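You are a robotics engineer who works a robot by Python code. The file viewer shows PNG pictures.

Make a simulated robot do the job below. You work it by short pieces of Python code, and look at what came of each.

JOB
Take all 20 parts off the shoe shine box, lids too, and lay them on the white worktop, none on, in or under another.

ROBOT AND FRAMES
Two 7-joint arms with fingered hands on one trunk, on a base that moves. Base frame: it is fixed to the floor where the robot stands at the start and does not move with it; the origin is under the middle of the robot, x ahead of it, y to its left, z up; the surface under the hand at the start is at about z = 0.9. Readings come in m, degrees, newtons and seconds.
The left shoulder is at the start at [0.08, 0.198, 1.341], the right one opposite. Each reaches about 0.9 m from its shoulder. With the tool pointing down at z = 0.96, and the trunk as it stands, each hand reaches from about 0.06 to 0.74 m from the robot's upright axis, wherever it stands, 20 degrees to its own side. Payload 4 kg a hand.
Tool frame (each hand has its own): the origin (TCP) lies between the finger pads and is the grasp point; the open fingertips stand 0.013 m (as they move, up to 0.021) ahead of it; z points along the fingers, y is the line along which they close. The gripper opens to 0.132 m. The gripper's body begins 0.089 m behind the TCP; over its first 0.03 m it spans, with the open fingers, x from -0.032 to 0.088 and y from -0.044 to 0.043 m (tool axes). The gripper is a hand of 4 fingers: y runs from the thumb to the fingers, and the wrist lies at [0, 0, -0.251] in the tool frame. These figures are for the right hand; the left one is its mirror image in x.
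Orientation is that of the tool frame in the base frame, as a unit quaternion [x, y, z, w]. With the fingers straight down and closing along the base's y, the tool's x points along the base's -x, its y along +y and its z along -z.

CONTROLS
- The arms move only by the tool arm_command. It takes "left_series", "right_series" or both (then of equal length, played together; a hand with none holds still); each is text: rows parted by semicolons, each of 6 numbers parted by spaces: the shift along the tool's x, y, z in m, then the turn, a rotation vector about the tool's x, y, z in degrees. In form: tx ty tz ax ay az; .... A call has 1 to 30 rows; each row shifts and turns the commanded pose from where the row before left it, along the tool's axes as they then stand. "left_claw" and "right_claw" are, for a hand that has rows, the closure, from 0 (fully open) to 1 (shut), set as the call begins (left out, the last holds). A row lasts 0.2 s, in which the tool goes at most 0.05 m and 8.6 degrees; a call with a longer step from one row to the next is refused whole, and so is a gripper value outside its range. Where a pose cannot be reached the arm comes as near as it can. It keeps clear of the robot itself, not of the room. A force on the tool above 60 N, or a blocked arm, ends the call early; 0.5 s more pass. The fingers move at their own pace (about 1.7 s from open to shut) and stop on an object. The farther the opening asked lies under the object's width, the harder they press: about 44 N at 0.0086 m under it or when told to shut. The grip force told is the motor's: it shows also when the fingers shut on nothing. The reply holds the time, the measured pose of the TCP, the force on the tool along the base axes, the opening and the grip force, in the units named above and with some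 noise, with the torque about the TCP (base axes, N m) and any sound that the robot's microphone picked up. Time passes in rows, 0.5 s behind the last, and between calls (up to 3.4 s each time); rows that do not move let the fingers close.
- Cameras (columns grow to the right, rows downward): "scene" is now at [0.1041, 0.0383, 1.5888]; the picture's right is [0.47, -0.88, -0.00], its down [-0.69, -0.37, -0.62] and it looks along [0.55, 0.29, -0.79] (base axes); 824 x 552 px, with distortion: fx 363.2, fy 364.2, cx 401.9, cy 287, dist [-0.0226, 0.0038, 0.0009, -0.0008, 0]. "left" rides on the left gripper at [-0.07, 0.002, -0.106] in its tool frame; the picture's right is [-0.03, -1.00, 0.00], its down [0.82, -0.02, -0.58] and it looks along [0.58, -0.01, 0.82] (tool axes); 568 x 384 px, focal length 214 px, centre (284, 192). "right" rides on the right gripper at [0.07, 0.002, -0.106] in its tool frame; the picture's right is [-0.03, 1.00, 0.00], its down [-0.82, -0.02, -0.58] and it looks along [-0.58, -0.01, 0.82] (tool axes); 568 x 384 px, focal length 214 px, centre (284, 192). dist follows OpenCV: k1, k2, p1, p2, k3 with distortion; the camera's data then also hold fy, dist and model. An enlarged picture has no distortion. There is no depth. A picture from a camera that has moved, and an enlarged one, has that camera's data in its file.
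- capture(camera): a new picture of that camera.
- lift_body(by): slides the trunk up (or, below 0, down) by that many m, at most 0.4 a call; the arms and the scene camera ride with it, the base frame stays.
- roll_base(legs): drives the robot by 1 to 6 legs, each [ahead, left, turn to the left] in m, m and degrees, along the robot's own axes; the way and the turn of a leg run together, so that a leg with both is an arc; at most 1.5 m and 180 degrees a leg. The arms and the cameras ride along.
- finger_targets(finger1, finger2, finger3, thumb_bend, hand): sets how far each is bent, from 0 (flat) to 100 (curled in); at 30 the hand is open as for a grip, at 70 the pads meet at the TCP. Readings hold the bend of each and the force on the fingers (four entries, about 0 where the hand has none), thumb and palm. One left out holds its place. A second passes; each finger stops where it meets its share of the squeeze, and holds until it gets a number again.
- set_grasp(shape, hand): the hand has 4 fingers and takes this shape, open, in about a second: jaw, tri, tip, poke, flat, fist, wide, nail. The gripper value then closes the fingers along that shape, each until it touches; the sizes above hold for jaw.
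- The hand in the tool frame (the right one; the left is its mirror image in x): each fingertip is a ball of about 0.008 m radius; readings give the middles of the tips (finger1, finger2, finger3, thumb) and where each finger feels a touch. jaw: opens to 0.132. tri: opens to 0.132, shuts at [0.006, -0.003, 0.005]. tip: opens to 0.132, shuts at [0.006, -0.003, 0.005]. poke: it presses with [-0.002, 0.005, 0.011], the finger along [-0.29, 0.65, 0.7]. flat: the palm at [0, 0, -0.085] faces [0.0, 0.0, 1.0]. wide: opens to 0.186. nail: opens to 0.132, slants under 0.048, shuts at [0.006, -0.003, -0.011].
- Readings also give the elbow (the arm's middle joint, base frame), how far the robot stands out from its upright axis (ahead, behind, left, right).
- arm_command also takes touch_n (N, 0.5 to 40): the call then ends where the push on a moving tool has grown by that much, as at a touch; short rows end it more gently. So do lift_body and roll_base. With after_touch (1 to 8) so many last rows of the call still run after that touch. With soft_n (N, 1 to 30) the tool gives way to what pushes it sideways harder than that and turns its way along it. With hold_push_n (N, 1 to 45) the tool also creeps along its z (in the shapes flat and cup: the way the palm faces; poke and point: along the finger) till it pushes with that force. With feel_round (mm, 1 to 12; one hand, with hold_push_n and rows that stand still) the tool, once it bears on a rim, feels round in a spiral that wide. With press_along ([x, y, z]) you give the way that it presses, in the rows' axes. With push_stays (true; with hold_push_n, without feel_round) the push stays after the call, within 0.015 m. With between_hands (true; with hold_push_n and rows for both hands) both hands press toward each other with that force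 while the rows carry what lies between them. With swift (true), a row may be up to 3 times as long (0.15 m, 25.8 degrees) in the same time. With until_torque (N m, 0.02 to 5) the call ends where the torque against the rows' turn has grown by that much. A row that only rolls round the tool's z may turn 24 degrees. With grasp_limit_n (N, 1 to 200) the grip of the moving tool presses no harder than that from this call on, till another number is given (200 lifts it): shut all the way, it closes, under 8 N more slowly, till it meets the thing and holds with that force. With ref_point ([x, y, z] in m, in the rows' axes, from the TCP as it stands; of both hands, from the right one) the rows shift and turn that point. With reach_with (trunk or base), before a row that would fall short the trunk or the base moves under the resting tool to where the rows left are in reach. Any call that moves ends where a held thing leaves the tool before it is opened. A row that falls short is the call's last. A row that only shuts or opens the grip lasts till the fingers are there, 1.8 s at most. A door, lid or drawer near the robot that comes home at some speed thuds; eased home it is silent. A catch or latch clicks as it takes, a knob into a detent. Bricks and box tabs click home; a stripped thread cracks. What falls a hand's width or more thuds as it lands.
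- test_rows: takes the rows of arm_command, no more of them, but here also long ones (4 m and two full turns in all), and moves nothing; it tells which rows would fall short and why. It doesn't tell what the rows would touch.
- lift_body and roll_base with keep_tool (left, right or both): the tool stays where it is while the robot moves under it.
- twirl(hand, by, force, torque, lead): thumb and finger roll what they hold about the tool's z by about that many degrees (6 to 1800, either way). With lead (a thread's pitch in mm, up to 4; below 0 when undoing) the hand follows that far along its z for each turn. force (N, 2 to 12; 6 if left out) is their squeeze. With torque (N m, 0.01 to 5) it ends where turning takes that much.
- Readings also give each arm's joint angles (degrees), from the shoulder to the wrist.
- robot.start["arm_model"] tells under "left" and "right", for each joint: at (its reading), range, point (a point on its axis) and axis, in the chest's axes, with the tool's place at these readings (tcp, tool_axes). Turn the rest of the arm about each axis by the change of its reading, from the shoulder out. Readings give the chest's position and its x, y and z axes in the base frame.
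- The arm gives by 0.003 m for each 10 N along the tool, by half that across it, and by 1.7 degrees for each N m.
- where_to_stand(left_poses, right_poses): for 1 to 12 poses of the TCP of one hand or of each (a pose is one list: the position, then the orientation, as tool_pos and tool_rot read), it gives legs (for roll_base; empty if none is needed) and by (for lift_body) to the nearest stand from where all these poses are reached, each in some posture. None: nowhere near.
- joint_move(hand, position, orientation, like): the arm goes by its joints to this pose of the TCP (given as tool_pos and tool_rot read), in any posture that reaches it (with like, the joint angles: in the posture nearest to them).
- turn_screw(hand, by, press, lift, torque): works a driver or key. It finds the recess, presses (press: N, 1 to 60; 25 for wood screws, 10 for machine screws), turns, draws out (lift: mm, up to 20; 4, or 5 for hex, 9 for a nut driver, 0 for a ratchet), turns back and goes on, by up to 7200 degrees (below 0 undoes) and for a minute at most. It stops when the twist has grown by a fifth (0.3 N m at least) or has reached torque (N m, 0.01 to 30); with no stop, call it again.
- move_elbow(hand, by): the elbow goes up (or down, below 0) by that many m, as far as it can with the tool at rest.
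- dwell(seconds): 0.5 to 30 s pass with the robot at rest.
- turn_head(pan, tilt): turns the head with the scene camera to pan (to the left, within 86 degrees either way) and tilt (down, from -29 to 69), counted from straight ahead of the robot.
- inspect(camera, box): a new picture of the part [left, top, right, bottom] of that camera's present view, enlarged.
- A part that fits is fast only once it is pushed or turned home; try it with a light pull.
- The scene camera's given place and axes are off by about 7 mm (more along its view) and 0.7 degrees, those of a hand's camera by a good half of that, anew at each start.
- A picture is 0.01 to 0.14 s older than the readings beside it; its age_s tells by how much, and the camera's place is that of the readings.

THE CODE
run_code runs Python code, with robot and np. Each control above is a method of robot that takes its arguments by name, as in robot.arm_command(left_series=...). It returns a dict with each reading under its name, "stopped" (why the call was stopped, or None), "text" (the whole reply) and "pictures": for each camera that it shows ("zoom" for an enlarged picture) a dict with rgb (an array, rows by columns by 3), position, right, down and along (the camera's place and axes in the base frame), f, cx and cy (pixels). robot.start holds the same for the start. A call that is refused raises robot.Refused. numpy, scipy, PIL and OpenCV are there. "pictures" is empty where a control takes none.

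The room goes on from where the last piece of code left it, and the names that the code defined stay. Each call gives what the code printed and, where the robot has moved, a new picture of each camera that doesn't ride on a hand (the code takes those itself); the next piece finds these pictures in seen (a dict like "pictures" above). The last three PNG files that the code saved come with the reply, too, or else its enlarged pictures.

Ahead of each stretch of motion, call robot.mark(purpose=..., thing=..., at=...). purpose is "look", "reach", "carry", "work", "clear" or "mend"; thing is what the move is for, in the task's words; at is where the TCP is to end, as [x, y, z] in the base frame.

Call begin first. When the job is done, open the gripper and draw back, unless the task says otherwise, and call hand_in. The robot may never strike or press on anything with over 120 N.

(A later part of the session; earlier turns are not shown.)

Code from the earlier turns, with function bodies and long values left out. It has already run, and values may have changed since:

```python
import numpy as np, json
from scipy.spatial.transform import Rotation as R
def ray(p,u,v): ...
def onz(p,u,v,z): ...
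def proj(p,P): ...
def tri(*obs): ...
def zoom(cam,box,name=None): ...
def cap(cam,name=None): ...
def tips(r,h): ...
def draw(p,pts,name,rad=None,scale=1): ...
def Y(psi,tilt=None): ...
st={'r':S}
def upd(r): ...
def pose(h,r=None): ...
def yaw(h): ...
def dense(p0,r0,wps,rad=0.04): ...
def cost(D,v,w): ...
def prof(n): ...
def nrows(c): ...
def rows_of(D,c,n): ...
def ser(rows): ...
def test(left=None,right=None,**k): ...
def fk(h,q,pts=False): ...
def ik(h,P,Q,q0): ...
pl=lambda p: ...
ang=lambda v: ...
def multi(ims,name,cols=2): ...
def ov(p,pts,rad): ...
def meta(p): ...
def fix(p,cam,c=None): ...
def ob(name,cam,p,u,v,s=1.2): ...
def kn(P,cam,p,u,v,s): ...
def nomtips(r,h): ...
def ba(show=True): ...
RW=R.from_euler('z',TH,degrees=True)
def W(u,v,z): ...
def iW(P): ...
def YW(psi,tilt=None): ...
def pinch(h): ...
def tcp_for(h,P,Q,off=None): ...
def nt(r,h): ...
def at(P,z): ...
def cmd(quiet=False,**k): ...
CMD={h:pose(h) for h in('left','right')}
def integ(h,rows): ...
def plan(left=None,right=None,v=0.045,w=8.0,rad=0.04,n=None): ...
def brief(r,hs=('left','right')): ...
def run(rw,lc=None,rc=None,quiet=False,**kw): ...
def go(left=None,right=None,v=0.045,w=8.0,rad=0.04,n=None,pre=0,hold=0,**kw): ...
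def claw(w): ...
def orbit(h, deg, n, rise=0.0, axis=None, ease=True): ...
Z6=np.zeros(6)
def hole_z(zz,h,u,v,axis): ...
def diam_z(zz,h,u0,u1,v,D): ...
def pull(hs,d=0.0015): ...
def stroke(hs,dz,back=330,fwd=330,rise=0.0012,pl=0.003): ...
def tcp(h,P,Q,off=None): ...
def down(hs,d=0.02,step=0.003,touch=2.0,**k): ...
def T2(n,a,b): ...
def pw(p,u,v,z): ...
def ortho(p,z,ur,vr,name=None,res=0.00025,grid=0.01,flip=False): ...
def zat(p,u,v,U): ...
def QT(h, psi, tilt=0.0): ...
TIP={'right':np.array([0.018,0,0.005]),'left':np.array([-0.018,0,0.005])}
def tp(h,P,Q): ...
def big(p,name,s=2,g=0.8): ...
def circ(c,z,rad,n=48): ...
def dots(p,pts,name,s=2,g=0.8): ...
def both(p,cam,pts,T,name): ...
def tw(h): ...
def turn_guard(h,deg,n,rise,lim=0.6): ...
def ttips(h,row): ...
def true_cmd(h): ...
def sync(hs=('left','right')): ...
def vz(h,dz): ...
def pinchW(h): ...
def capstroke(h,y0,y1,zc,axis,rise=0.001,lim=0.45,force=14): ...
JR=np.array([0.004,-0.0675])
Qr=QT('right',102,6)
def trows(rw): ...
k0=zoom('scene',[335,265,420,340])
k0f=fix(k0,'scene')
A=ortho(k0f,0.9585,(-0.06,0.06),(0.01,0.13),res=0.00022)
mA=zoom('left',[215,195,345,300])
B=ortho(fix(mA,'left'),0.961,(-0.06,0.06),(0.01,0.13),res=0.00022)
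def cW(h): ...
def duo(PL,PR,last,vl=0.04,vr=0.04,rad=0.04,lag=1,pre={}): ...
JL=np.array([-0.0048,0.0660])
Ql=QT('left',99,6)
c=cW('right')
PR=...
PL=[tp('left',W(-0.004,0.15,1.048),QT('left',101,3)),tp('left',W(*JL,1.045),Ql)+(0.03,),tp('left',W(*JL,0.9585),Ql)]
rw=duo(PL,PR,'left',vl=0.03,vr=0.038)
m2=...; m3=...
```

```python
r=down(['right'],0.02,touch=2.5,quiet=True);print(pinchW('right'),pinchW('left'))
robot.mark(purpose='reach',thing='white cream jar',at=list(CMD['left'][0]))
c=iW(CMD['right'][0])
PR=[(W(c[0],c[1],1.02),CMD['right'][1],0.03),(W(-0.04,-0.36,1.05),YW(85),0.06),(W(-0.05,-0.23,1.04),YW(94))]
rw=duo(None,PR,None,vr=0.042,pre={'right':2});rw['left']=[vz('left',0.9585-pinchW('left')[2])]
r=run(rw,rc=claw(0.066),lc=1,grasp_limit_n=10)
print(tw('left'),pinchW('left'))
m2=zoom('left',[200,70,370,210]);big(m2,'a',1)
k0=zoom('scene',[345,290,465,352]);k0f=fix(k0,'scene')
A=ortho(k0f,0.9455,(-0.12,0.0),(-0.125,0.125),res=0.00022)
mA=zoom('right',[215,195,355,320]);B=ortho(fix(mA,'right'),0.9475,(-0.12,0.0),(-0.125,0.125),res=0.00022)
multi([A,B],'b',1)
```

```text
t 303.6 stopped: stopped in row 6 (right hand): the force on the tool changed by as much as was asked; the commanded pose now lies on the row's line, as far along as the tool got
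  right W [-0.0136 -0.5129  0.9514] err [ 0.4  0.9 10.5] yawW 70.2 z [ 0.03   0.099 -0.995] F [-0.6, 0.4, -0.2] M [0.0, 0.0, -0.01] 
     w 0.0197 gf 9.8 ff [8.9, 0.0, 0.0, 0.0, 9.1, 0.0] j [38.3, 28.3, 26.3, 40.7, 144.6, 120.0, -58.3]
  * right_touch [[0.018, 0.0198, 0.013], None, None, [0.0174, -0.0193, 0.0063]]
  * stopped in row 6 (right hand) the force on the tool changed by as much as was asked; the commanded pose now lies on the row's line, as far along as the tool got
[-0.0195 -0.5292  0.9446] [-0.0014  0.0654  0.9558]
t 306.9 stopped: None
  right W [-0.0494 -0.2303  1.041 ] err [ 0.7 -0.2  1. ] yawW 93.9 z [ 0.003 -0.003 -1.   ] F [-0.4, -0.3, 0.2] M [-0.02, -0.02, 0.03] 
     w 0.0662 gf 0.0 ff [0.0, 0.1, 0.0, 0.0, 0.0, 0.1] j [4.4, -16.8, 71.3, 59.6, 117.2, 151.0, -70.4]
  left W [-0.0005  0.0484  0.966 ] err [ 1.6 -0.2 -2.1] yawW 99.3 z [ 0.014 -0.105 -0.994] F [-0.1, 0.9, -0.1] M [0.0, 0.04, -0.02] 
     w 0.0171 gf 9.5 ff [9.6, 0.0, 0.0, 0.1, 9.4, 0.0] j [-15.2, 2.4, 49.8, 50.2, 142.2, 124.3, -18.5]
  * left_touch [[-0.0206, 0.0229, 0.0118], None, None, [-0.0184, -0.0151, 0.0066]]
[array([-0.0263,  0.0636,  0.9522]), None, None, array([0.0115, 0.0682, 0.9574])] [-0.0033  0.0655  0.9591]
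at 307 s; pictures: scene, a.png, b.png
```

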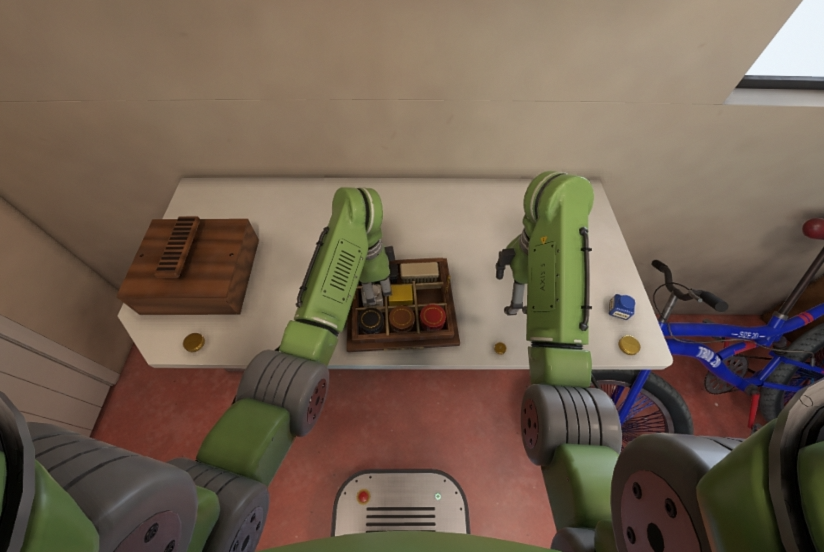

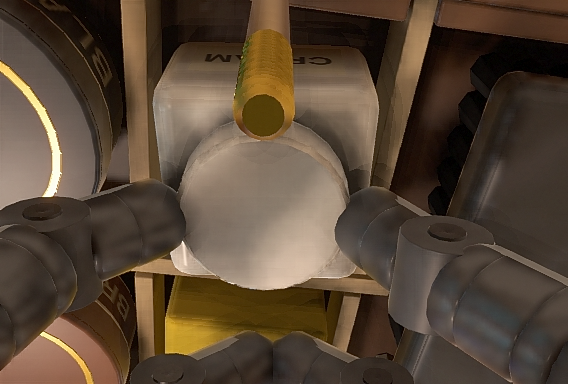

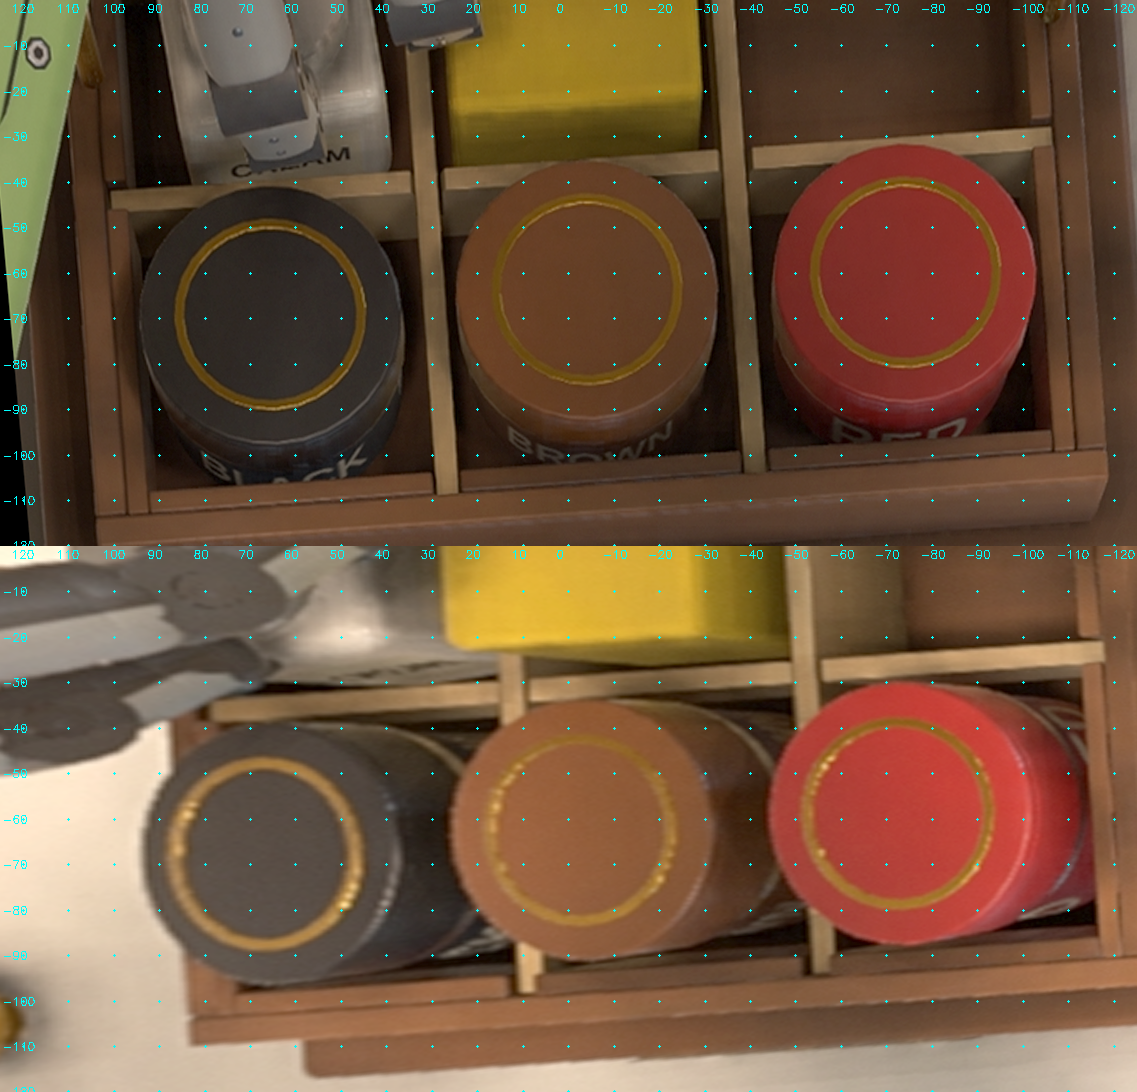

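```python
robot.mark(purpose='carry',thing='white cream jar',at=list(W(-0.112,0.385,0.95)))
r=run({'left':[vz('left',0.004),vz('left',0.007),vz('left',0.009),vz('left',0.01)]},quiet=True);print(r['left_finger forces'],tw('left'))
if r['left_finger forces'][0]>4:
    c=cW('left')
    PL=[tp('left',W(c[0],c[1]-0.001,1.085),Ql)+(0.02,),tp('left',W(-0.03,0.2,1.085),QT('left',115,6))+(0.07,),tp('left',W(-0.112,0.385,1.03),QT('left',170,6))+(0.05,),tp('left',W(-0.112,0.385,0.955),QT('left',175,6))]
    RED=np.array([-0.0585,-0.0735])
    PR=[(W(RED[0]-0.002,-0.13,1.045),YW(98)),(W(*RED,1.04),YW(102),0.03),(W(*RED,0.962),YW(102))]
    rw=duo(PL,PR,'right',vl=0.036,vr=0.03)
    if trows(rw):
        r=run(rw,rc=claw(0.062))
        m2=zoom('right',[170,70,400,250]);m3=zoom('left',[200,50,370,210])
        both(m2,'right',circ(RED,0.948,0.0205),tips(r,'right'),'a');big(m3,'b',1)
```

```text
[9.3, 0.0, 0.0, 0.1, 9.4, 0.0] [array([-0.0271,  0.0642,  0.9813]), None, None, array([0.0122, 0.0693, 0.9869])]
18 every row is in reach
t 312.7 stopped: None
  left W [-0.0965  0.3833  0.9601] err [-1.8 -0.5 -1.8] yawW -184.9 z [ 0.105 -0.013 -0.994] F [0.3, -0.9, -0.5] M [-0.02, -0.01, 0.04] 
     w 0.0167 gf 9.9 ff [9.2, 0.0, 0.1, 0.0, 9.0, 0.0] j [29.4, -15.0, 50.7, 72.2, 137.2, 129.2, 9.7]
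  right W [-0.0563 -0.0732  0.9626] err [2.1 0.7 0.6] yawW 101.7 z [-0.003  0.003 -1.   ] F [-1.0, -0.4, -0.9] M [-0.02, 0.01, -0.02] 
     w 0.0612 gf 0.1 ff [0.0, 0.0, 0.0, 0.0, 0.0, 0.0] j [-17.4, -9.2, 51.5, 64.0, 129.7, 135.0, -44.2]
  * left_touch [[-0.019, 0.0192, 0.0053], None, None, [-0.0191, -0.0155, 0.006]]
at 313 s; pictures: scene, a.png, b.png
```

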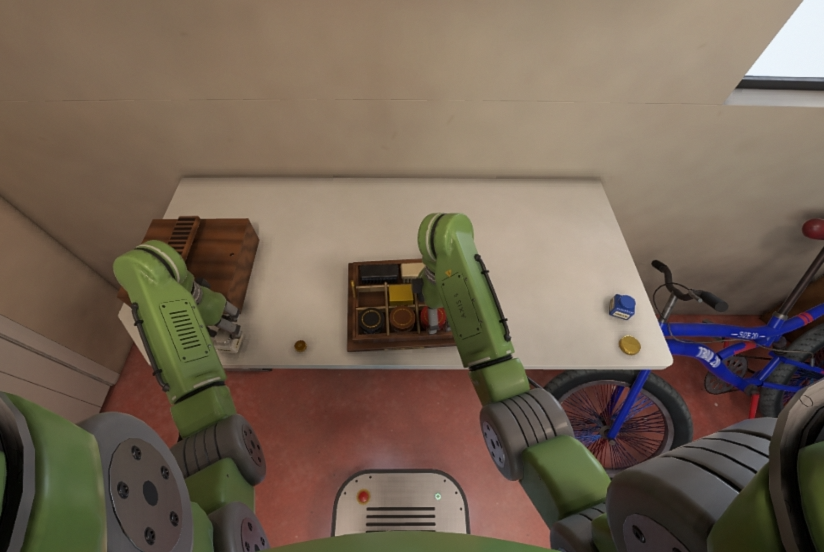

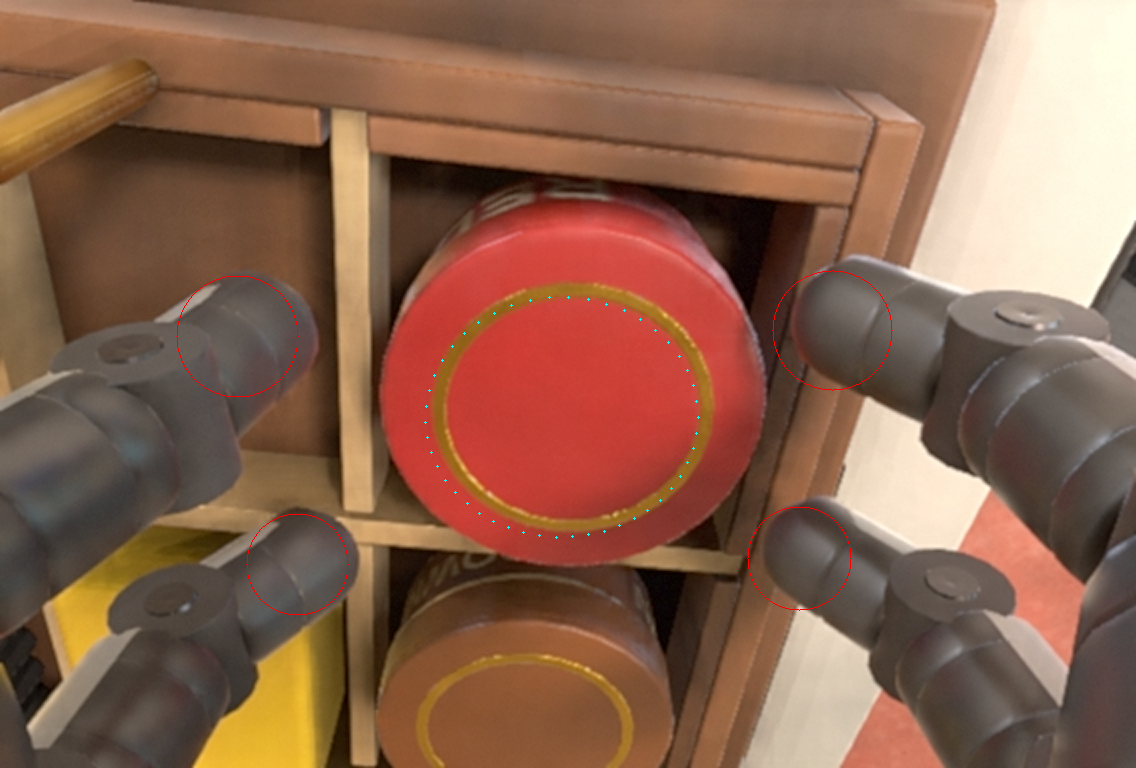

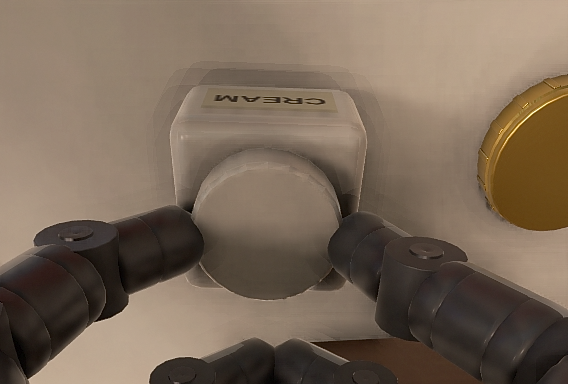

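```python
r=down(['left'],0.02,touch=2.5,quiet=True);print(pinchW('left'))
robot.mark(purpose='reach',thing='lid of the red tin',at=list(W(*RED,0.95)))
c=iW(CMD['left'][0])
PL=[(W(c[0],c[1],1.02),CMD['left'][1],0.03),(W(-0.08,0.30,1.045),YW(140),0.06),(W(-0.06,0.22,1.04),YW(94))]
PR=[(W(RED[0]-0.002,RED[1]-0.0005,0.9535),YW(102))]
rw=duo(PL,PR,None,vl=0.042,vr=0.003,pre={'left':2})
r=run(rw,lc=claw(0.066))
r=down(['right'],0.008,step=0.001,touch=2.0);print(tw('right'))
m2=zoom('right',[170,70,400,250]);m3=zoom('left',[225,255,345,335])
both(m2,'right',circ(RED,0.948,0.0205),tips(r,'right'),'a');both(m3,'left',circ(RED,0.948,0.0288),tips(r,'right'),'b')
```

```text
t 314.2 stopped: stopped in row 5 (left hand): the force on the tool changed by as much as was asked; the commanded pose now lies on the row's line, as far along as the tool got
  left W [-0.0943  0.3828  0.9519] err [ 0.5 -0.6 10. ] yawW -184.9 z [ 0.103 -0.013 -0.995] F [0.8, 0.0, 1.0] M [-0.02, 0.01, -0.01] 
     w 0.0167 gf 10.3 ff [10.4, 0.1, 0.1, 0.0, 9.5, 0.0] j [29.2, -14.5, 49.2, 72.1, 138.2, 127.5, 10.8]
  * left_touch [[-0.0205, 0.0186, 0.0056], None, None, [-0.0189, -0.0161, 0.006]]
  * stopped in row 5 (left hand) the force on the tool changed by as much as was asked; the commanded pose now lies on the row's line, as far along as the tool got
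[-0.1116  0.3843  0.9451]
t 317.9 stopped: None
  left W [-0.0592  0.2205  1.0407] err [0.7 0.6 0.7] yawW 93.9 z [ 0.001  0.001 -1.   ] F [-0.4, 0.0, 1.2] M [0.0, -0.03, 0.01] 
     w 0.0662 gf 0.1 ff [0.0, 0.0, 0.0, 0.1, 0.1, 0.0] j [3.3, -22.2, 80.8, 52.3, 123.3, 143.6, -56.6]
  right W [-0.0579 -0.0753  0.9539] err [ 2.8 -0.8  0.4] yawW 101.7 z [-0.003  0.003 -1.   ] F [0.3, 0.8, 0.3] M [0.02, 0.0, 0.02] 
     w 0.0612 gf 0.0 ff [0.0, 0.0, 0.0, 0.0, 0.0, 0.0] j [-17.3, -9.3, 50.3, 64.5, 130.8, 133.5, -43.2]
t 319.5 stopped: stopped in row 6 (right hand): the force on the tool changed by as much as was asked; the commanded pose now lies on the row's line, as far along as the tool got
  right W [-0.0581 -0.0743  0.9508] err [2.4 0.1 5.3] yawW 101.7 z [-0.003  0.003 -1.   ] F [0.4, 0.1, 1.5] M [-0.02, 0.03, 0.01] 
     w 0.0612 gf 0.0 ff [0.6, 0.0, 0.0, 0.0, 0.1, 0.0] j [-17.3, -9.0, 49.4, 64.5, 131.4, 132.5, -42.6]
  * right_touch [[0.0195, 0.0401, 0.0156], None, None, None]
  * stopped in row 6 (right hand) the force on the tool changed by as much as was asked; the commanded pose now lies on the row's line, as far along as the tool got
[array([-0.0934, -0.1015,  0.9352]), None, None, None]
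at 319 s; pictures: scene, a.png, b.png
```

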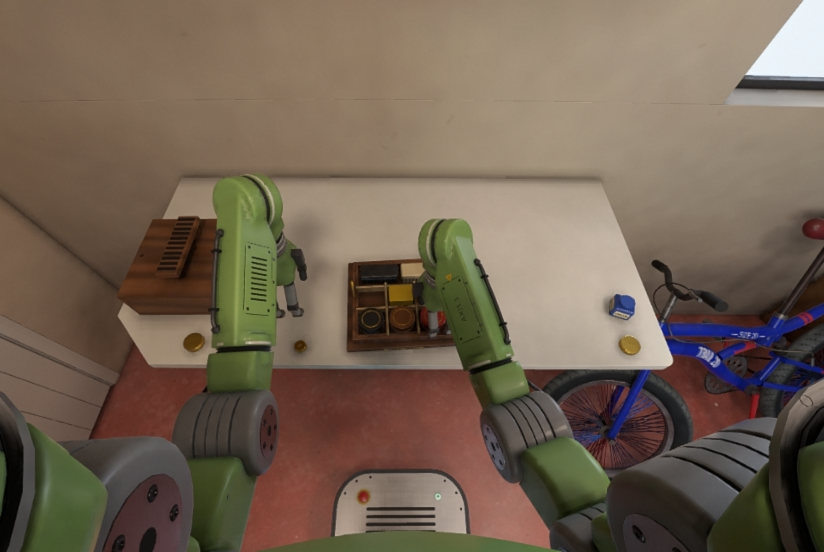

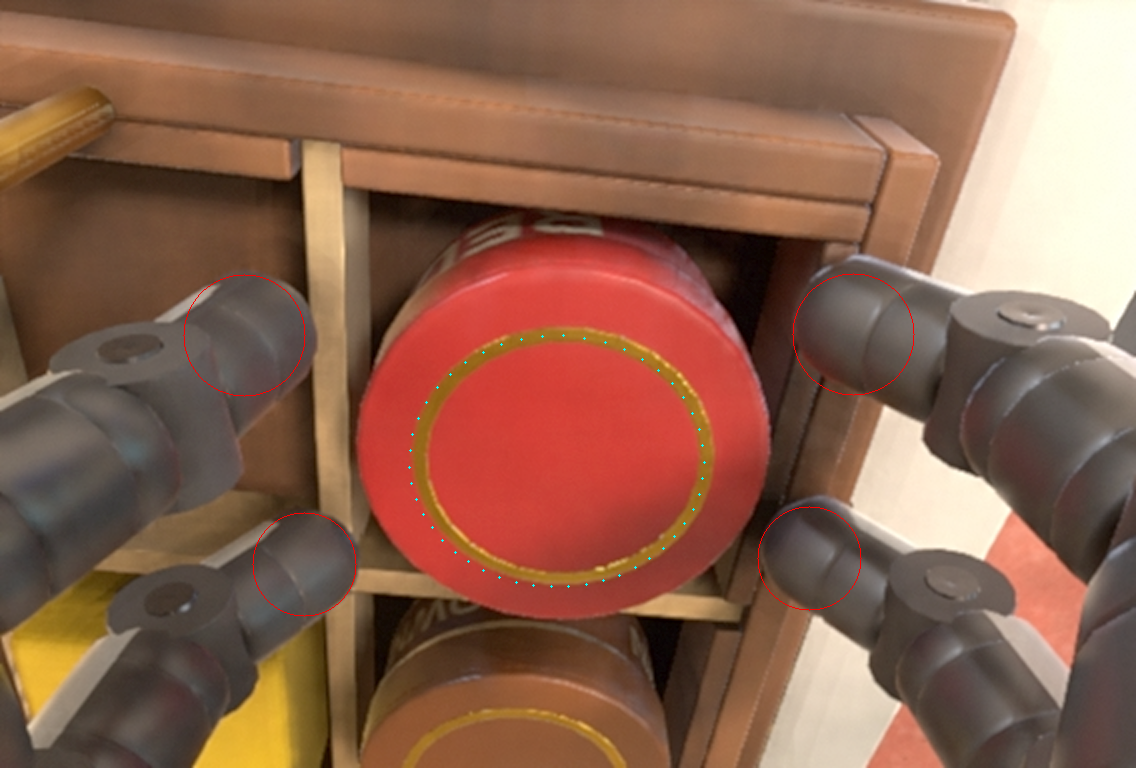

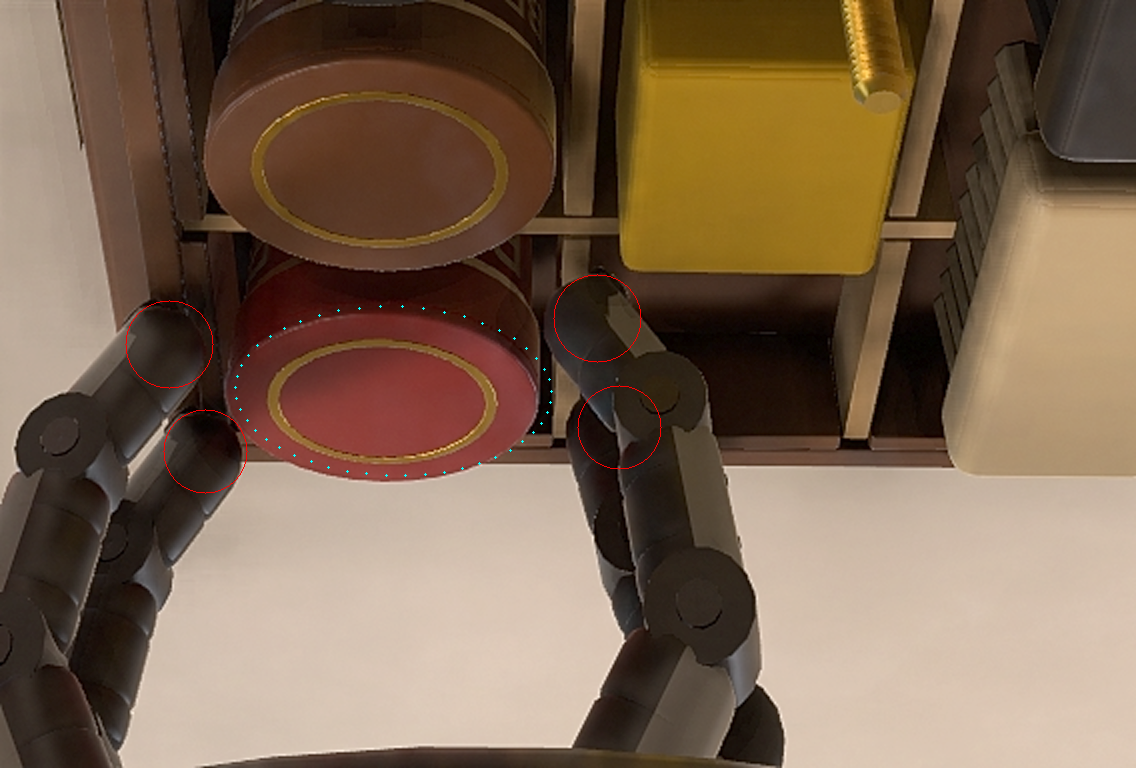

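```python
r=run({'right':[Z6]*5},rc=1,grasp_limit_n=12);print(tw('right'))
robot.mark(purpose='work',thing='lift the lid of the red tin',at=list(W(*RED,0.965)))
r=run({'right':[vz('right',0.003),vz('right',0.005),vz('right',0.005),Z6,Z6]})
m2=zoom('right',[170,70,400,250]);m3=zoom('left',[225,255,345,335]);multi([m2['rgb'],m3['rgb']],'a')
```

```text
t 321.2 stopped: None
  right W [-0.0582 -0.0745  0.9504] err [ 1.  -1.2 -0.4] yawW 101.7 z [-0.003  0.003 -1.   ] F [-0.8, -0.8, -0.5] M [0.0, -0.04, 0.03] 
     w 0.0399 gf 12.2 ff [11.3, 11.9, 9.9, 0.0, 11.8, 0.1] j [-17.3, -9.1, 49.4, 64.5, 131.5, 132.4, -42.6]
  * left_mean force [0.0, -0.08, -0.14]
  * right_mean force [0.11, 0.07, 0.5]
  * right_touch [[0.0136, 0.0238, 0.0048], [-0.0157, 0.026, 0.0051], [-0.0149, -0.0237, 0.0049], [0.0174, -0.0216, 0.0059]]
[array([-0.0788, -0.0926,  0.9456]), array([-0.0869, -0.0644,  0.9454]), array([-0.0381, -0.0551,  0.9455]), array([-0.0336, -0.0871,  0.9444])]
t 322.3 stopped: None
  right W [-0.0594 -0.0744  0.963 ] err [-0.2 -1.3 -0.8] yawW 101.7 z [-0.003  0.003 -1.   ] F [0.9, -0.1, -1.3] M [0.0, 0.01, 0.0] 
     w 0.0396 gf 11.7 ff [11.3, 12.0, 10.0, 0.1, 11.5, 0.0] j [-17.3, -10.0, 51.9, 64.6, 129.4, 135.4, -44.5]
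  * left_mean force [0.38, -0.14, 0.3]
  * right_mean force [-0.15, 0.15, -0.45]
  * right_touch [[0.0145, 0.0243, 0.0051], [-0.0166, 0.0259, 0.0048], [-0.0151, -0.0245, 0.0053], [0.0166, -0.022, 0.0062]]
at 322 s; pictures: scene, a.png
```

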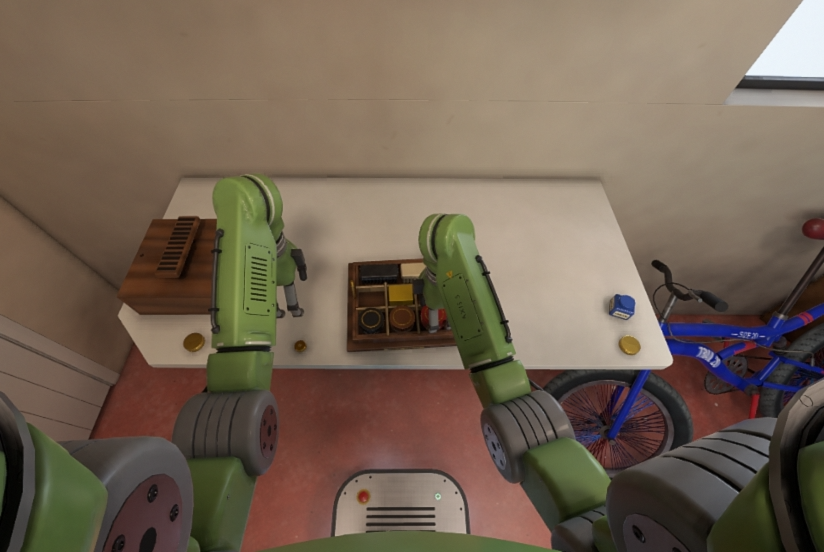

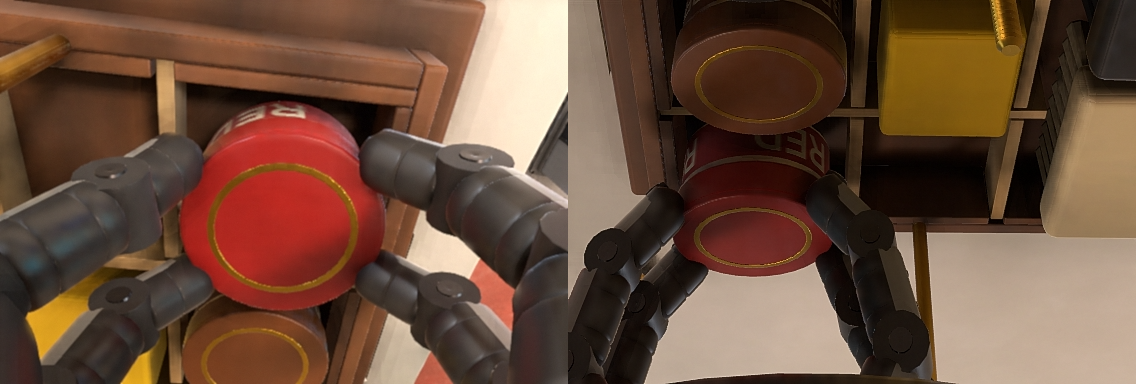

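```python
def QS(d,pitch,camup=True,h='left'):
    d_,p_=np.radians(d),np.radians(pitch)
    z=np.array([np.cos(p_)*np.cos(d_),np.cos(p_)*np.sin(d_),-np.sin(p_)])
    up=np.array([np.sin(p_)*np.cos(d_),np.sin(p_)*np.sin(d_),np.cos(p_)])
    x=(-up if h=='left' else up)*(1 if camup else -1)
    return RW*R.from_matrix(np.array([x,np.cross(z,x),z]).T)
def chest():
    r=st['r'];return np.array(r['chest position']),R.from_matrix(np.array(r['chest axes']).T)
def ikw(h,P,Q,q0):
    c,A=chest();return ik(h,A.inv().apply(P-c),A.inv()*Q,np.array(q0,float))
q0=st['r']['left_joint angles']
for camup in(True,False):
  for d,pt,P in [(-90,10,W(-0.03,0,1.06)),(-60,10,W(-0.03,0,1.06)),(-45,10,W(-0.03,0,1.06)),(-30,10,W(0.0,0.05,1.06)),(0,25,W(0.2,0.26,0.93)),(0,25,W(0.04,0.26,0.93)),(-20,25,W(0.2,0.24,0.93))]:
    sols=[]
    for s in ([q0[0],q0[1],q0[2],q0[3],a,b,c] for a in(-90,0,90) for b in(-90,90) for c in(-120,0,120)):
        q,e=ikw('left',P,QS(d,pt,camup),s)
        if e<0.1 and not any(np.abs(q[4:]-x[4:]).max()<60 for x in sols): sols.append(q)
    print(camup,d,pt,iW(P).round(2),[s.round(0).tolist() for s in sols])
zz=zoom('scene',[215,170,385,330],'a')
pr=cap('right');big(pr,'b')
```

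```text
True -90 10 [-0.03  0.    1.06] [[7.0, -6.0, 72.0, 8.0, -140.0, 115.0, 124.0], [7.0, -5.0, 74.0, 2.0, 116.0, -114.0, 18.0]]
True -60 10 [-0.03  0.    1.06] [[3.0, -36.0, 59.0, 64.0, 101.0, -75.0, 23.0], [3.0, -46.0, 88.0, 35.0, -115.0, 74.0, 149.0]]
True -45 10 [-0.03  0.    1.06] [[-5.0, -20.0, 8.0, 109.0, -126.0, 51.0, -172.0], [-5.0, -40.0, 47.0, 83.0, 88.0, -49.0, 24.0], [-5.0, -62.0, 94.0, 41.0, -98.0, 47.0, 153.0]]
True -30 10 [0.   0.05 1.06] [[-5.0, -45.0, 53.0, 80.0, -116.0, 31.0, -172.0], [-5.0, -62.0, 89.0, 48.0, -89.0, 29.0, 158.0], [-5.0, -48.0, 60.0, 75.0, 83.0, -30.0, 19.0]]
True 0 25 [0.2  0.26 0.93] [[8.0, 4.0, 44.0, 20.0, -121.0, 10.0, -158.0], [8.0, 8.0, 25.0, 43.0, 39.0, -16.0, 56.0], [8.0, 6.0, 54.0, 2.0, -75.0, 10.0, 156.0], [8.0, 5.0, 52.0, 7.0, 98.0, -9.0, -7.0]]
True 0 25 [0.04 0.26 0.93] [[13.0, -40.0, 68.0, 43.0, -121.0, 16.0, -162.0], [13.0, -28.0, 38.0, 71.0, 45.0, -23.0, 53.0], [13.0, -44.0, 87.0, 19.0, -83.0, 15.0, 159.0], [13.0, -43.0, 94.0, 7.0, 121.0, -16.0, -30.0]]
True -20 25 [0.2  0.24 0.93] [[15.0, 15.0, 25.0, 31.0, 82.0, -39.0, 15.0], [15.0, 15.0, 40.0, 9.0, -106.0, 37.0, 161.0]]
False -90 10 [-0.03  0.    1.06] [[7.0, -6.0, 54.0, 35.0, -141.0, 118.0, -48.0], [7.0, -6.0, 57.0, 30.0, 118.0, -117.0, -150.0]]
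False -60 10 [-0.03  0.    1.06] [[3.0, -42.0, 75.0, 49.0, -118.0, 74.0, -25.0], [3.0, -40.0, 68.0, 56.0, 103.0, -75.0, -161.0]]
False -45 10 [-0.03  0.    1.06] [[-5.0, -37.0, 42.0, 87.0, 86.0, -49.0, -154.0], [-5.0, -54.0, 76.0, 59.0, -106.0, 47.0, -15.0]]
False -30 10 [0.   0.05 1.06] [[-5.0, -36.0, 36.0, 92.0, 72.0, -33.0, -147.0], [-5.0, -56.0, 76.0, 61.0, -100.0, 29.0, -9.0], [-5.0, -63.0, 90.0, 47.0, 107.0, -29.0, 172.0]]
False 0 25 [0.2  0.26 0.93] [[8.0, 9.0, 24.0, 44.0, 38.0, -16.0, -123.0], [8.0, 5.0, 38.0, 29.0, -136.0, 13.0, 36.0], [8.0, 5.0, 52.0, 6.0, 99.0, -9.0, 172.0]]
False 0 25 [0.04 0.26 0.93] [[13.0, -30.0, 41.0, 68.0, 46.0, -23.0, -129.0], [13.0, -43.0, 78.0, 31.0, -103.0, 15.0, 0.0], [13.0, -44.0, 85.0, 22.0, 99.0, -15.0, 172.0]]
False -20 25 [0.2  0.24 0.93] [[15.0, 18.0, 16.0, 41.0, 78.0, -40.0, -160.0], [15.0, 14.0, 37.0, 16.0, -110.0, 38.0, -14.0]]
at 322 s; pictures: a.png, b.png
```

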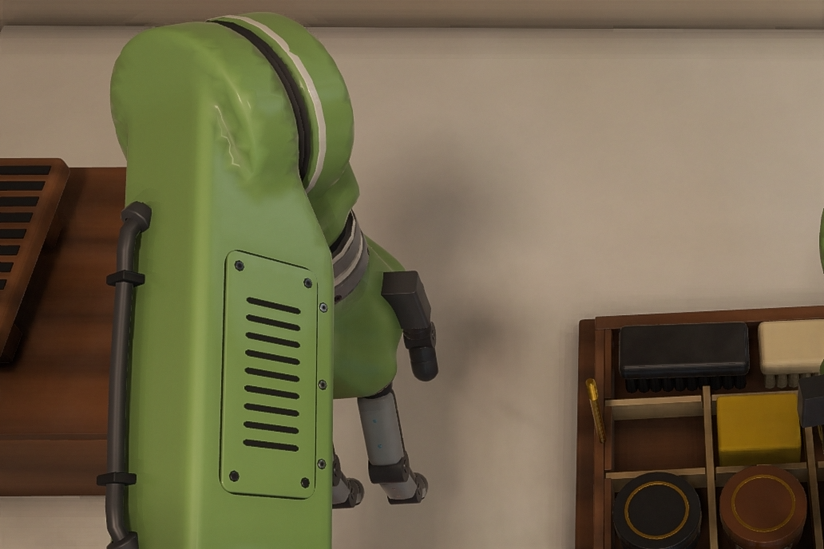

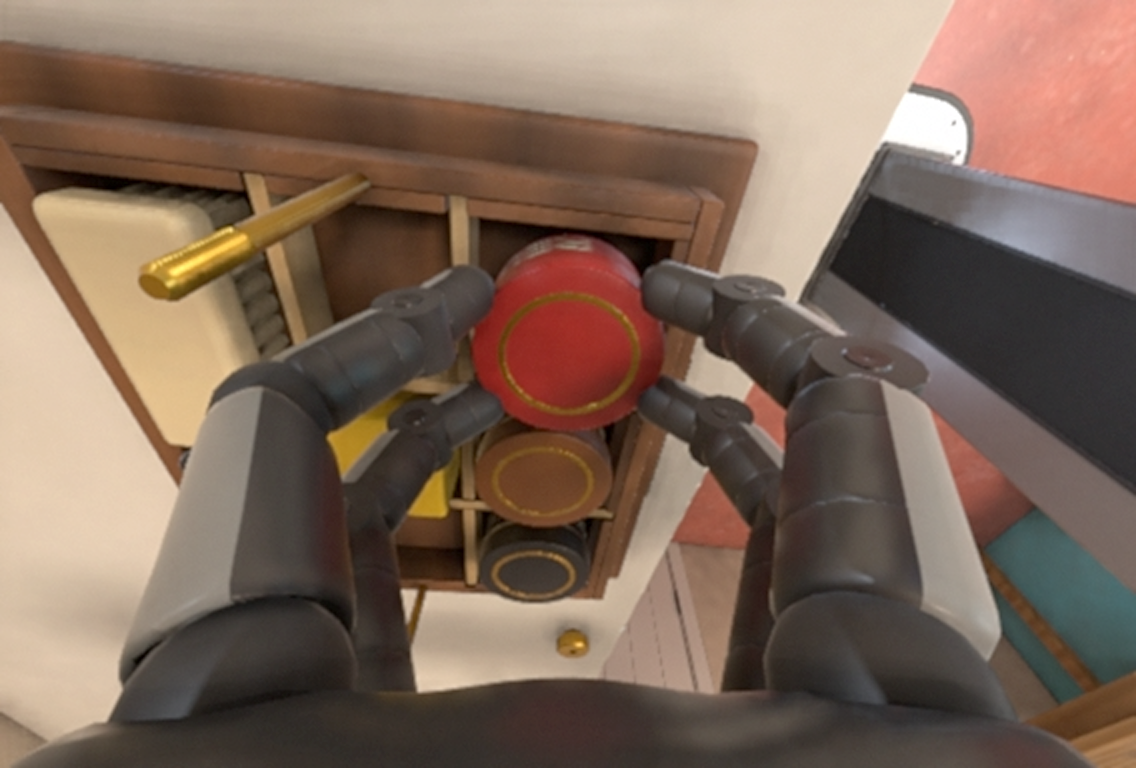

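```python
za=zoom('scene',[255,225,345,325]);zb=zoom('scene',[385,240,475,340])
multi([(255*(za['rgb']/255.)**.7).astype(np.uint8),(255*(zb['rgb']/255.)**.7).astype(np.uint8)],'a')
import glob;print(len(glob.glob('*.png')),sorted(glob.glob('*'))[:30])
```

```text
6 ['a.png', 'b.png', 'c.png', 'left.png', 'now.json', 'pics', 'printed.txt', 'right.png', 'z.png']
at 322 s; pictures: a.png
```

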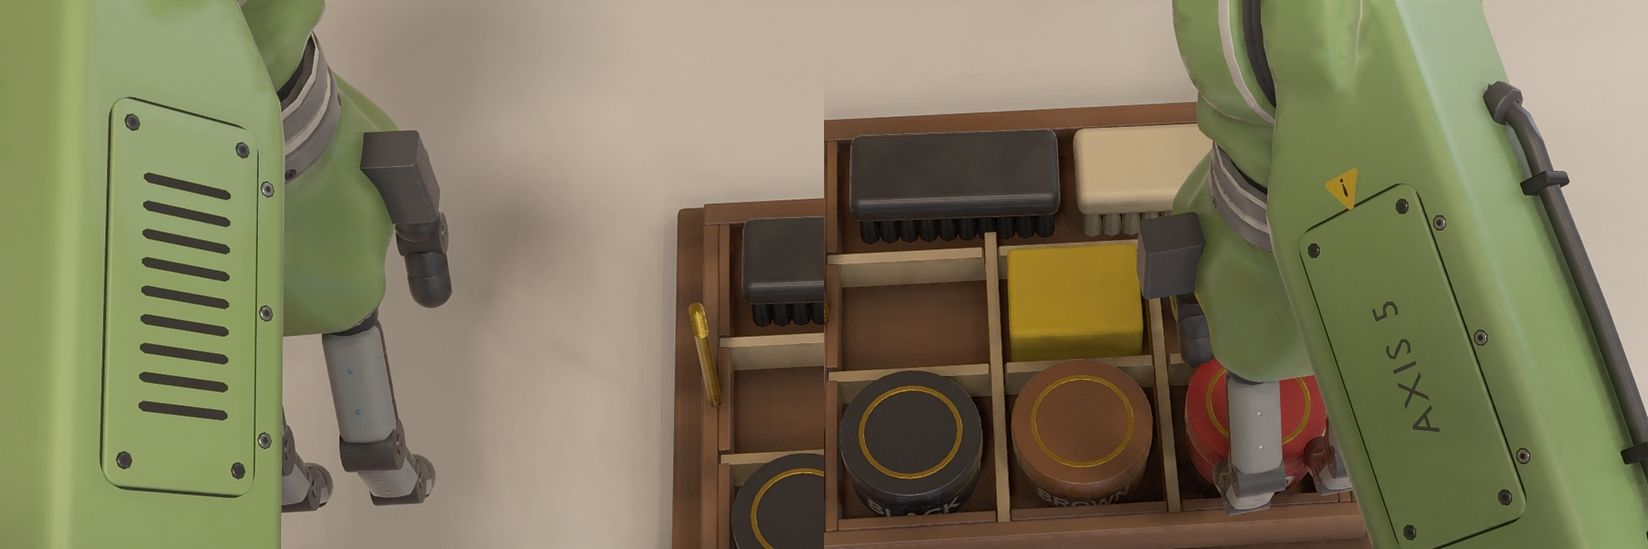

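```python
def tray(p,h,u,v):
    o,d=ray(fix(p,'scene'),u,v);P,Q=pose(h);o=Q.inv().apply(o-P);d=Q.inv().apply(d)
    if h=='right': o[0]*=-1;d[0]*=-1
    return o,d
for a,b in [((415,131),(317,221)),((418,163),(322,252)),((439,220),(324,298)),((364,133),(373,213))]:
    A=np.zeros((3,3));B=np.zeros(3)
    for o,d in(tray(za,'left',*a),tray(zb,'right',*b)):
        M=np.eye(3)-np.outer(d,d);A+=M;B+=M@o
    print('left tool frame',np.linalg.solve(A,B))
```

```text
left tool frame [ 0.0514 -0.0005 -0.1405]
left tool frame [ 0.0521  0.0095 -0.1368]
left tool frame [ 0.0501  0.0068 -0.1019]
left tool frame [ 0.031  -0.0079 -0.1296]
at 322 s; pictures: none, as the robot has not moved
```

```python
HU,HV,HZ,HD=-0.03,0.03,1.03,-50
LOW=np.array([0.018,0,0.005])     # middle between the left hand's lower pair of tips
def side(P,d,pt,back=0.0):
    Q=QS(d,pt);return (np.array(P)-Q.apply(LOW+[0,0,back]),Q)
pre=side(W(HU,HV,HZ+0.0115),HD,10,0.08)
qpre,e=ikw('left',*pre,[-5,-45,55,80,90,-50,24]);print(qpre,e)
q0=np.array(st['r']['left_joint angles']);c_,A_=chest()
for s in np.linspace(0,1,9):
    P,Q,J=fk('left',q0+(qpre-q0)*s,True);print(iW(c_+A_.apply(P)),iW(c_+A_.apply(J[5])),iW(c_+A_.apply(J[3])))
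c=iW(CMD['right'][0])
PR=[(W(c[0],c[1],1.01),YW(102),0.025),(W(-0.05,-0.02,1.06),YW(70)),(W(HU,HV,HZ+0.0364),YW(HD+90))]
rw=duo(None,PR,None,vr=0.03);trows(rw)
```

```text
[ 21.5134 -49.1336  56.0903  82.1945 104.6405 -85.6954  27.2418] 4.774028304538016e-06
[-0.061   0.2208  1.0421] [-0.0619  0.2207  1.2934] [-0.3592  0.2003  1.2182]
[-0.0291  0.33    1.0376] [-0.0764  0.2349  1.2653] [-0.3758  0.2025  1.2043]
[0.008  0.406  1.0721] [-0.0938  0.2476  1.2385] [-0.3942  0.203   1.1919]
[0.0443 0.4334 1.1258] [-0.1137  0.2586  1.2133] [-0.414   0.2019  1.1812]
[0.0716 0.4086 1.1752] [-0.1359  0.2677  1.1899] [-0.4349  0.1988  1.1723]
[0.0801 0.3412 1.2   ] [-0.1602  0.2746  1.1685] [-0.4566  0.1939  1.1654]
[0.0604 0.2501 1.1893] [-0.186   0.2792  1.1492] [-0.4788  0.1869  1.1607]
[0.0063 0.1594 1.1435] [-0.213   0.2815  1.1322] [-0.5012  0.1779  1.1583]
[-0.0818  0.0917  1.074 ] [-0.2409  0.2813  1.1177] [-0.5233  0.167   1.1582]
11 every row is in reach
at 322 s; pictures: scene
```

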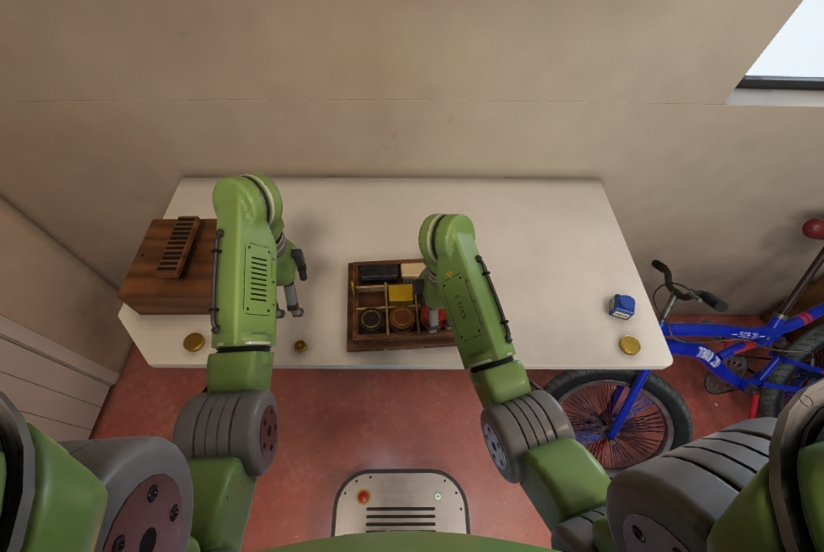

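```python
def sweep(h,q0,q1,n=13):
    c_,A_=chest();return np.array([iW(c_+A_.apply(fk(h,q0+(q1-q0)*s)[0])) for s in np.linspace(0,1,n)])
def dev(Ps):
    a,b=Ps[0],Ps[-1];t=np.clip((Ps-a)@(b-a)/((b-a)@(b-a)),0,1);return np.linalg.norm(Ps-(a+t[:,None]*(b-a)),axis=1).max()
for P,d,pt in [((-0.05,0.2,1.10),-30,15),((-0.06,0.18,1.10),-30,15),((-0.08,0.17,1.09),-35,15),((-0.04,0.22,1.11),-20,20),((-0.08,0.2,1.09),-25,20)]:
    Q=QS(d,pt);q,e=ikw('left',W(*P),Q,[10,-45,55,80,90,-50,24]);Ps=sweep('left',q0,q)
    print(P,d,pt,q.round(0),round(e,3),'dev %.3f'%dev(Ps),'vmax %.2f zmin %.3f'%(Ps[:,1].max(),Ps[:,2].min()))
```

```text
(-0.05, 0.2, 1.1) -30 15 [ 32. -51.  59.  89.  92. -78.  37.] 0.0 dev 0.306 vmax 0.48 zmin 1.039
(-0.06, 0.18, 1.1) -30 15 [ 29. -53.  55.  95.  90. -75.  37.] 0.0 dev 0.306 vmax 0.47 zmin 1.037
(-0.08, 0.17, 1.09) -35 15 [ 32. -56.  59.  91.  96. -83.  34.] 0.0 dev 0.303 vmax 0.47 zmin 1.037
(-0.04, 0.22, 1.11) -20 20 [ 28. -58.  65.  92.  76. -66.  46.] 0.0 dev 0.285 vmax 0.48 zmin 1.041
(-0.08, 0.2, 1.09) -25 20 [ 32. -63.  63.  95.  85. -73.  38.] 0.0 dev 0.309 vmax 0.48 zmin 1.037
at 322 s; pictures: none, as the robot has not moved
```

```python
res=[]
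for P in [(0.04,0.26,1.10),(0.07,0.25,1.10),(0.04,0.22,1.12),(0.08,0.22,1.12),(0.0,0.26,1.10),(0.06,0.30,1.10)]:
  for d,pt in [(-5,5),(-10,0),(-10,10),(-15,5),(0,0),(-5,-5)]:
    Q=QS(d,pt);q,e=ikw('left',W(*P),Q,[8,-40,75,55,120,-25,0]);Ps=sweep('left',q0,q)
    if e<0.05 and q[5]<-18: res.append((dev(Ps),P,d,pt,q.round(0).tolist(),Ps[:,1].max().round(2),Ps[:,2].min().round(3)))
for x in sorted(res)[:10]: print(round(x[0],3),*x[1:])
```

```text
0.151 (0.06, 0.3, 1.1) 0 0 [21.0, -44.0, 70.0, 57.0, 114.0, -26.0, -12.0] 0.45 1.027
0.154 (0.06, 0.3, 1.1) -5 -5 [25.0, -38.0, 64.0, 55.0, 124.0, -39.0, -15.0] 0.45 1.024
0.16 (0.04, 0.26, 1.1) 0 0 [15.0, -49.0, 65.0, 67.0, 117.0, -19.0, -18.0] 0.41 1.022
0.162 (0.07, 0.25, 1.1) -5 -5 [15.0, -38.0, 59.0, 61.0, 128.0, -28.0, -24.0] 0.4 1.02
0.165 (0.04, 0.26, 1.1) -5 -5 [19.0, -45.0, 62.0, 63.0, 127.0, -33.0, -21.0] 0.42 1.02
0.165 (0.08, 0.22, 1.12) -5 -5 [9.0, -38.0, 59.0, 65.0, 126.0, -20.0, -26.0] 0.38 1.023
0.169 (0.0, 0.26, 1.1) 0 0 [17.0, -54.0, 60.0, 78.0, 114.0, -22.0, -14.0] 0.42 1.02
0.171 (0.04, 0.22, 1.12) -5 -5 [10.0, -46.0, 60.0, 72.0, 127.0, -22.0, -26.0] 0.38 1.02
0.176 (0.06, 0.3, 1.1) -5 5 [25.0, -47.0, 81.0, 49.0, 102.0, -35.0, 3.0] 0.47 1.033
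0.176 (0.0, 0.26, 1.1) -5 -5 [22.0, -52.0, 63.0, 69.0, 127.0, -37.0, -20.0] 0.43 1.018
at 322 s; pictures: none, as the robot has not moved
```

```python
Pm,Qm=W(0.06,0.24,1.125),QS(-8,-3)
qm,e=ikw('left',Pm,Qm,[13,-40,60,62,128,-28,-24]);print(qm.round(0),e,dev(sweep('left',q0,qm)))
F=np.array(st['r']['left_fingertips']);ok=True
for s in np.linspace(0,1,11):
    P,Q=fk('left',q0+(qm-q0)*s);T=np.array([iW(c_+A_.apply(P+Q@f)) for f in F]);print(round(s,1),'v %.2f..%.2f zmin %.3f'%(T[:,1].min(),T[:,1].max(),T[:,2].min()))
    if T[:,1].max()>0.36 and T[:,2].min()<1.01: ok=False
if ok:
    robot.mark(purpose='reach',thing='body of the red tin',at=list(side(W(HU,HV,HZ+0.0115),HD,10)[0]))
    r=upd(robot.joint_move(hand='left',position=list(Pm),orientation=list(Qm.as_quat()),like=list(qm)));sync();brief(r)
```

```text
[ 16. -46.  70.  61. 115. -30. -10.] 7.5910888986469276e-06 0.18649696199632587
0.0 v 0.20..0.24 zmin 1.036
0.1 v 0.27..0.31 zmin 1.016
0.2 v 0.33..0.37 zmin 1.011
0.3 v 0.37..0.41 zmin 1.019
0.4 v 0.39..0.44 zmin 1.036
0.5 v 0.39..0.46 zmin 1.058
0.6 v 0.38..0.45 zmin 1.080
0.7 v 0.35..0.43 zmin 1.099
0.8 v 0.31..0.39 zmin 1.111
0.9 v 0.25..0.34 zmin 1.114
1.0 v 0.20..0.28 zmin 1.107
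Traceback (most recent call last):
  File "code91", line 10, in <module>
    r=upd(robot.joint_move(hand='left',position=list(Pm),orientation=list(Qm.as_quat()),like=list(qm)));sync();brief(r)
          ~~~~~~~~~~~~~~~~^^^^^^^^^^^^^^^^^^^^^^^^^^^^^^^^^^^^^^^^^^^^^^^^^^^^^^^^^^^^^^^^^^^^^^^^^^^^
Refused: it found no way there; nothing moved
at 322 s; pictures: scene
```

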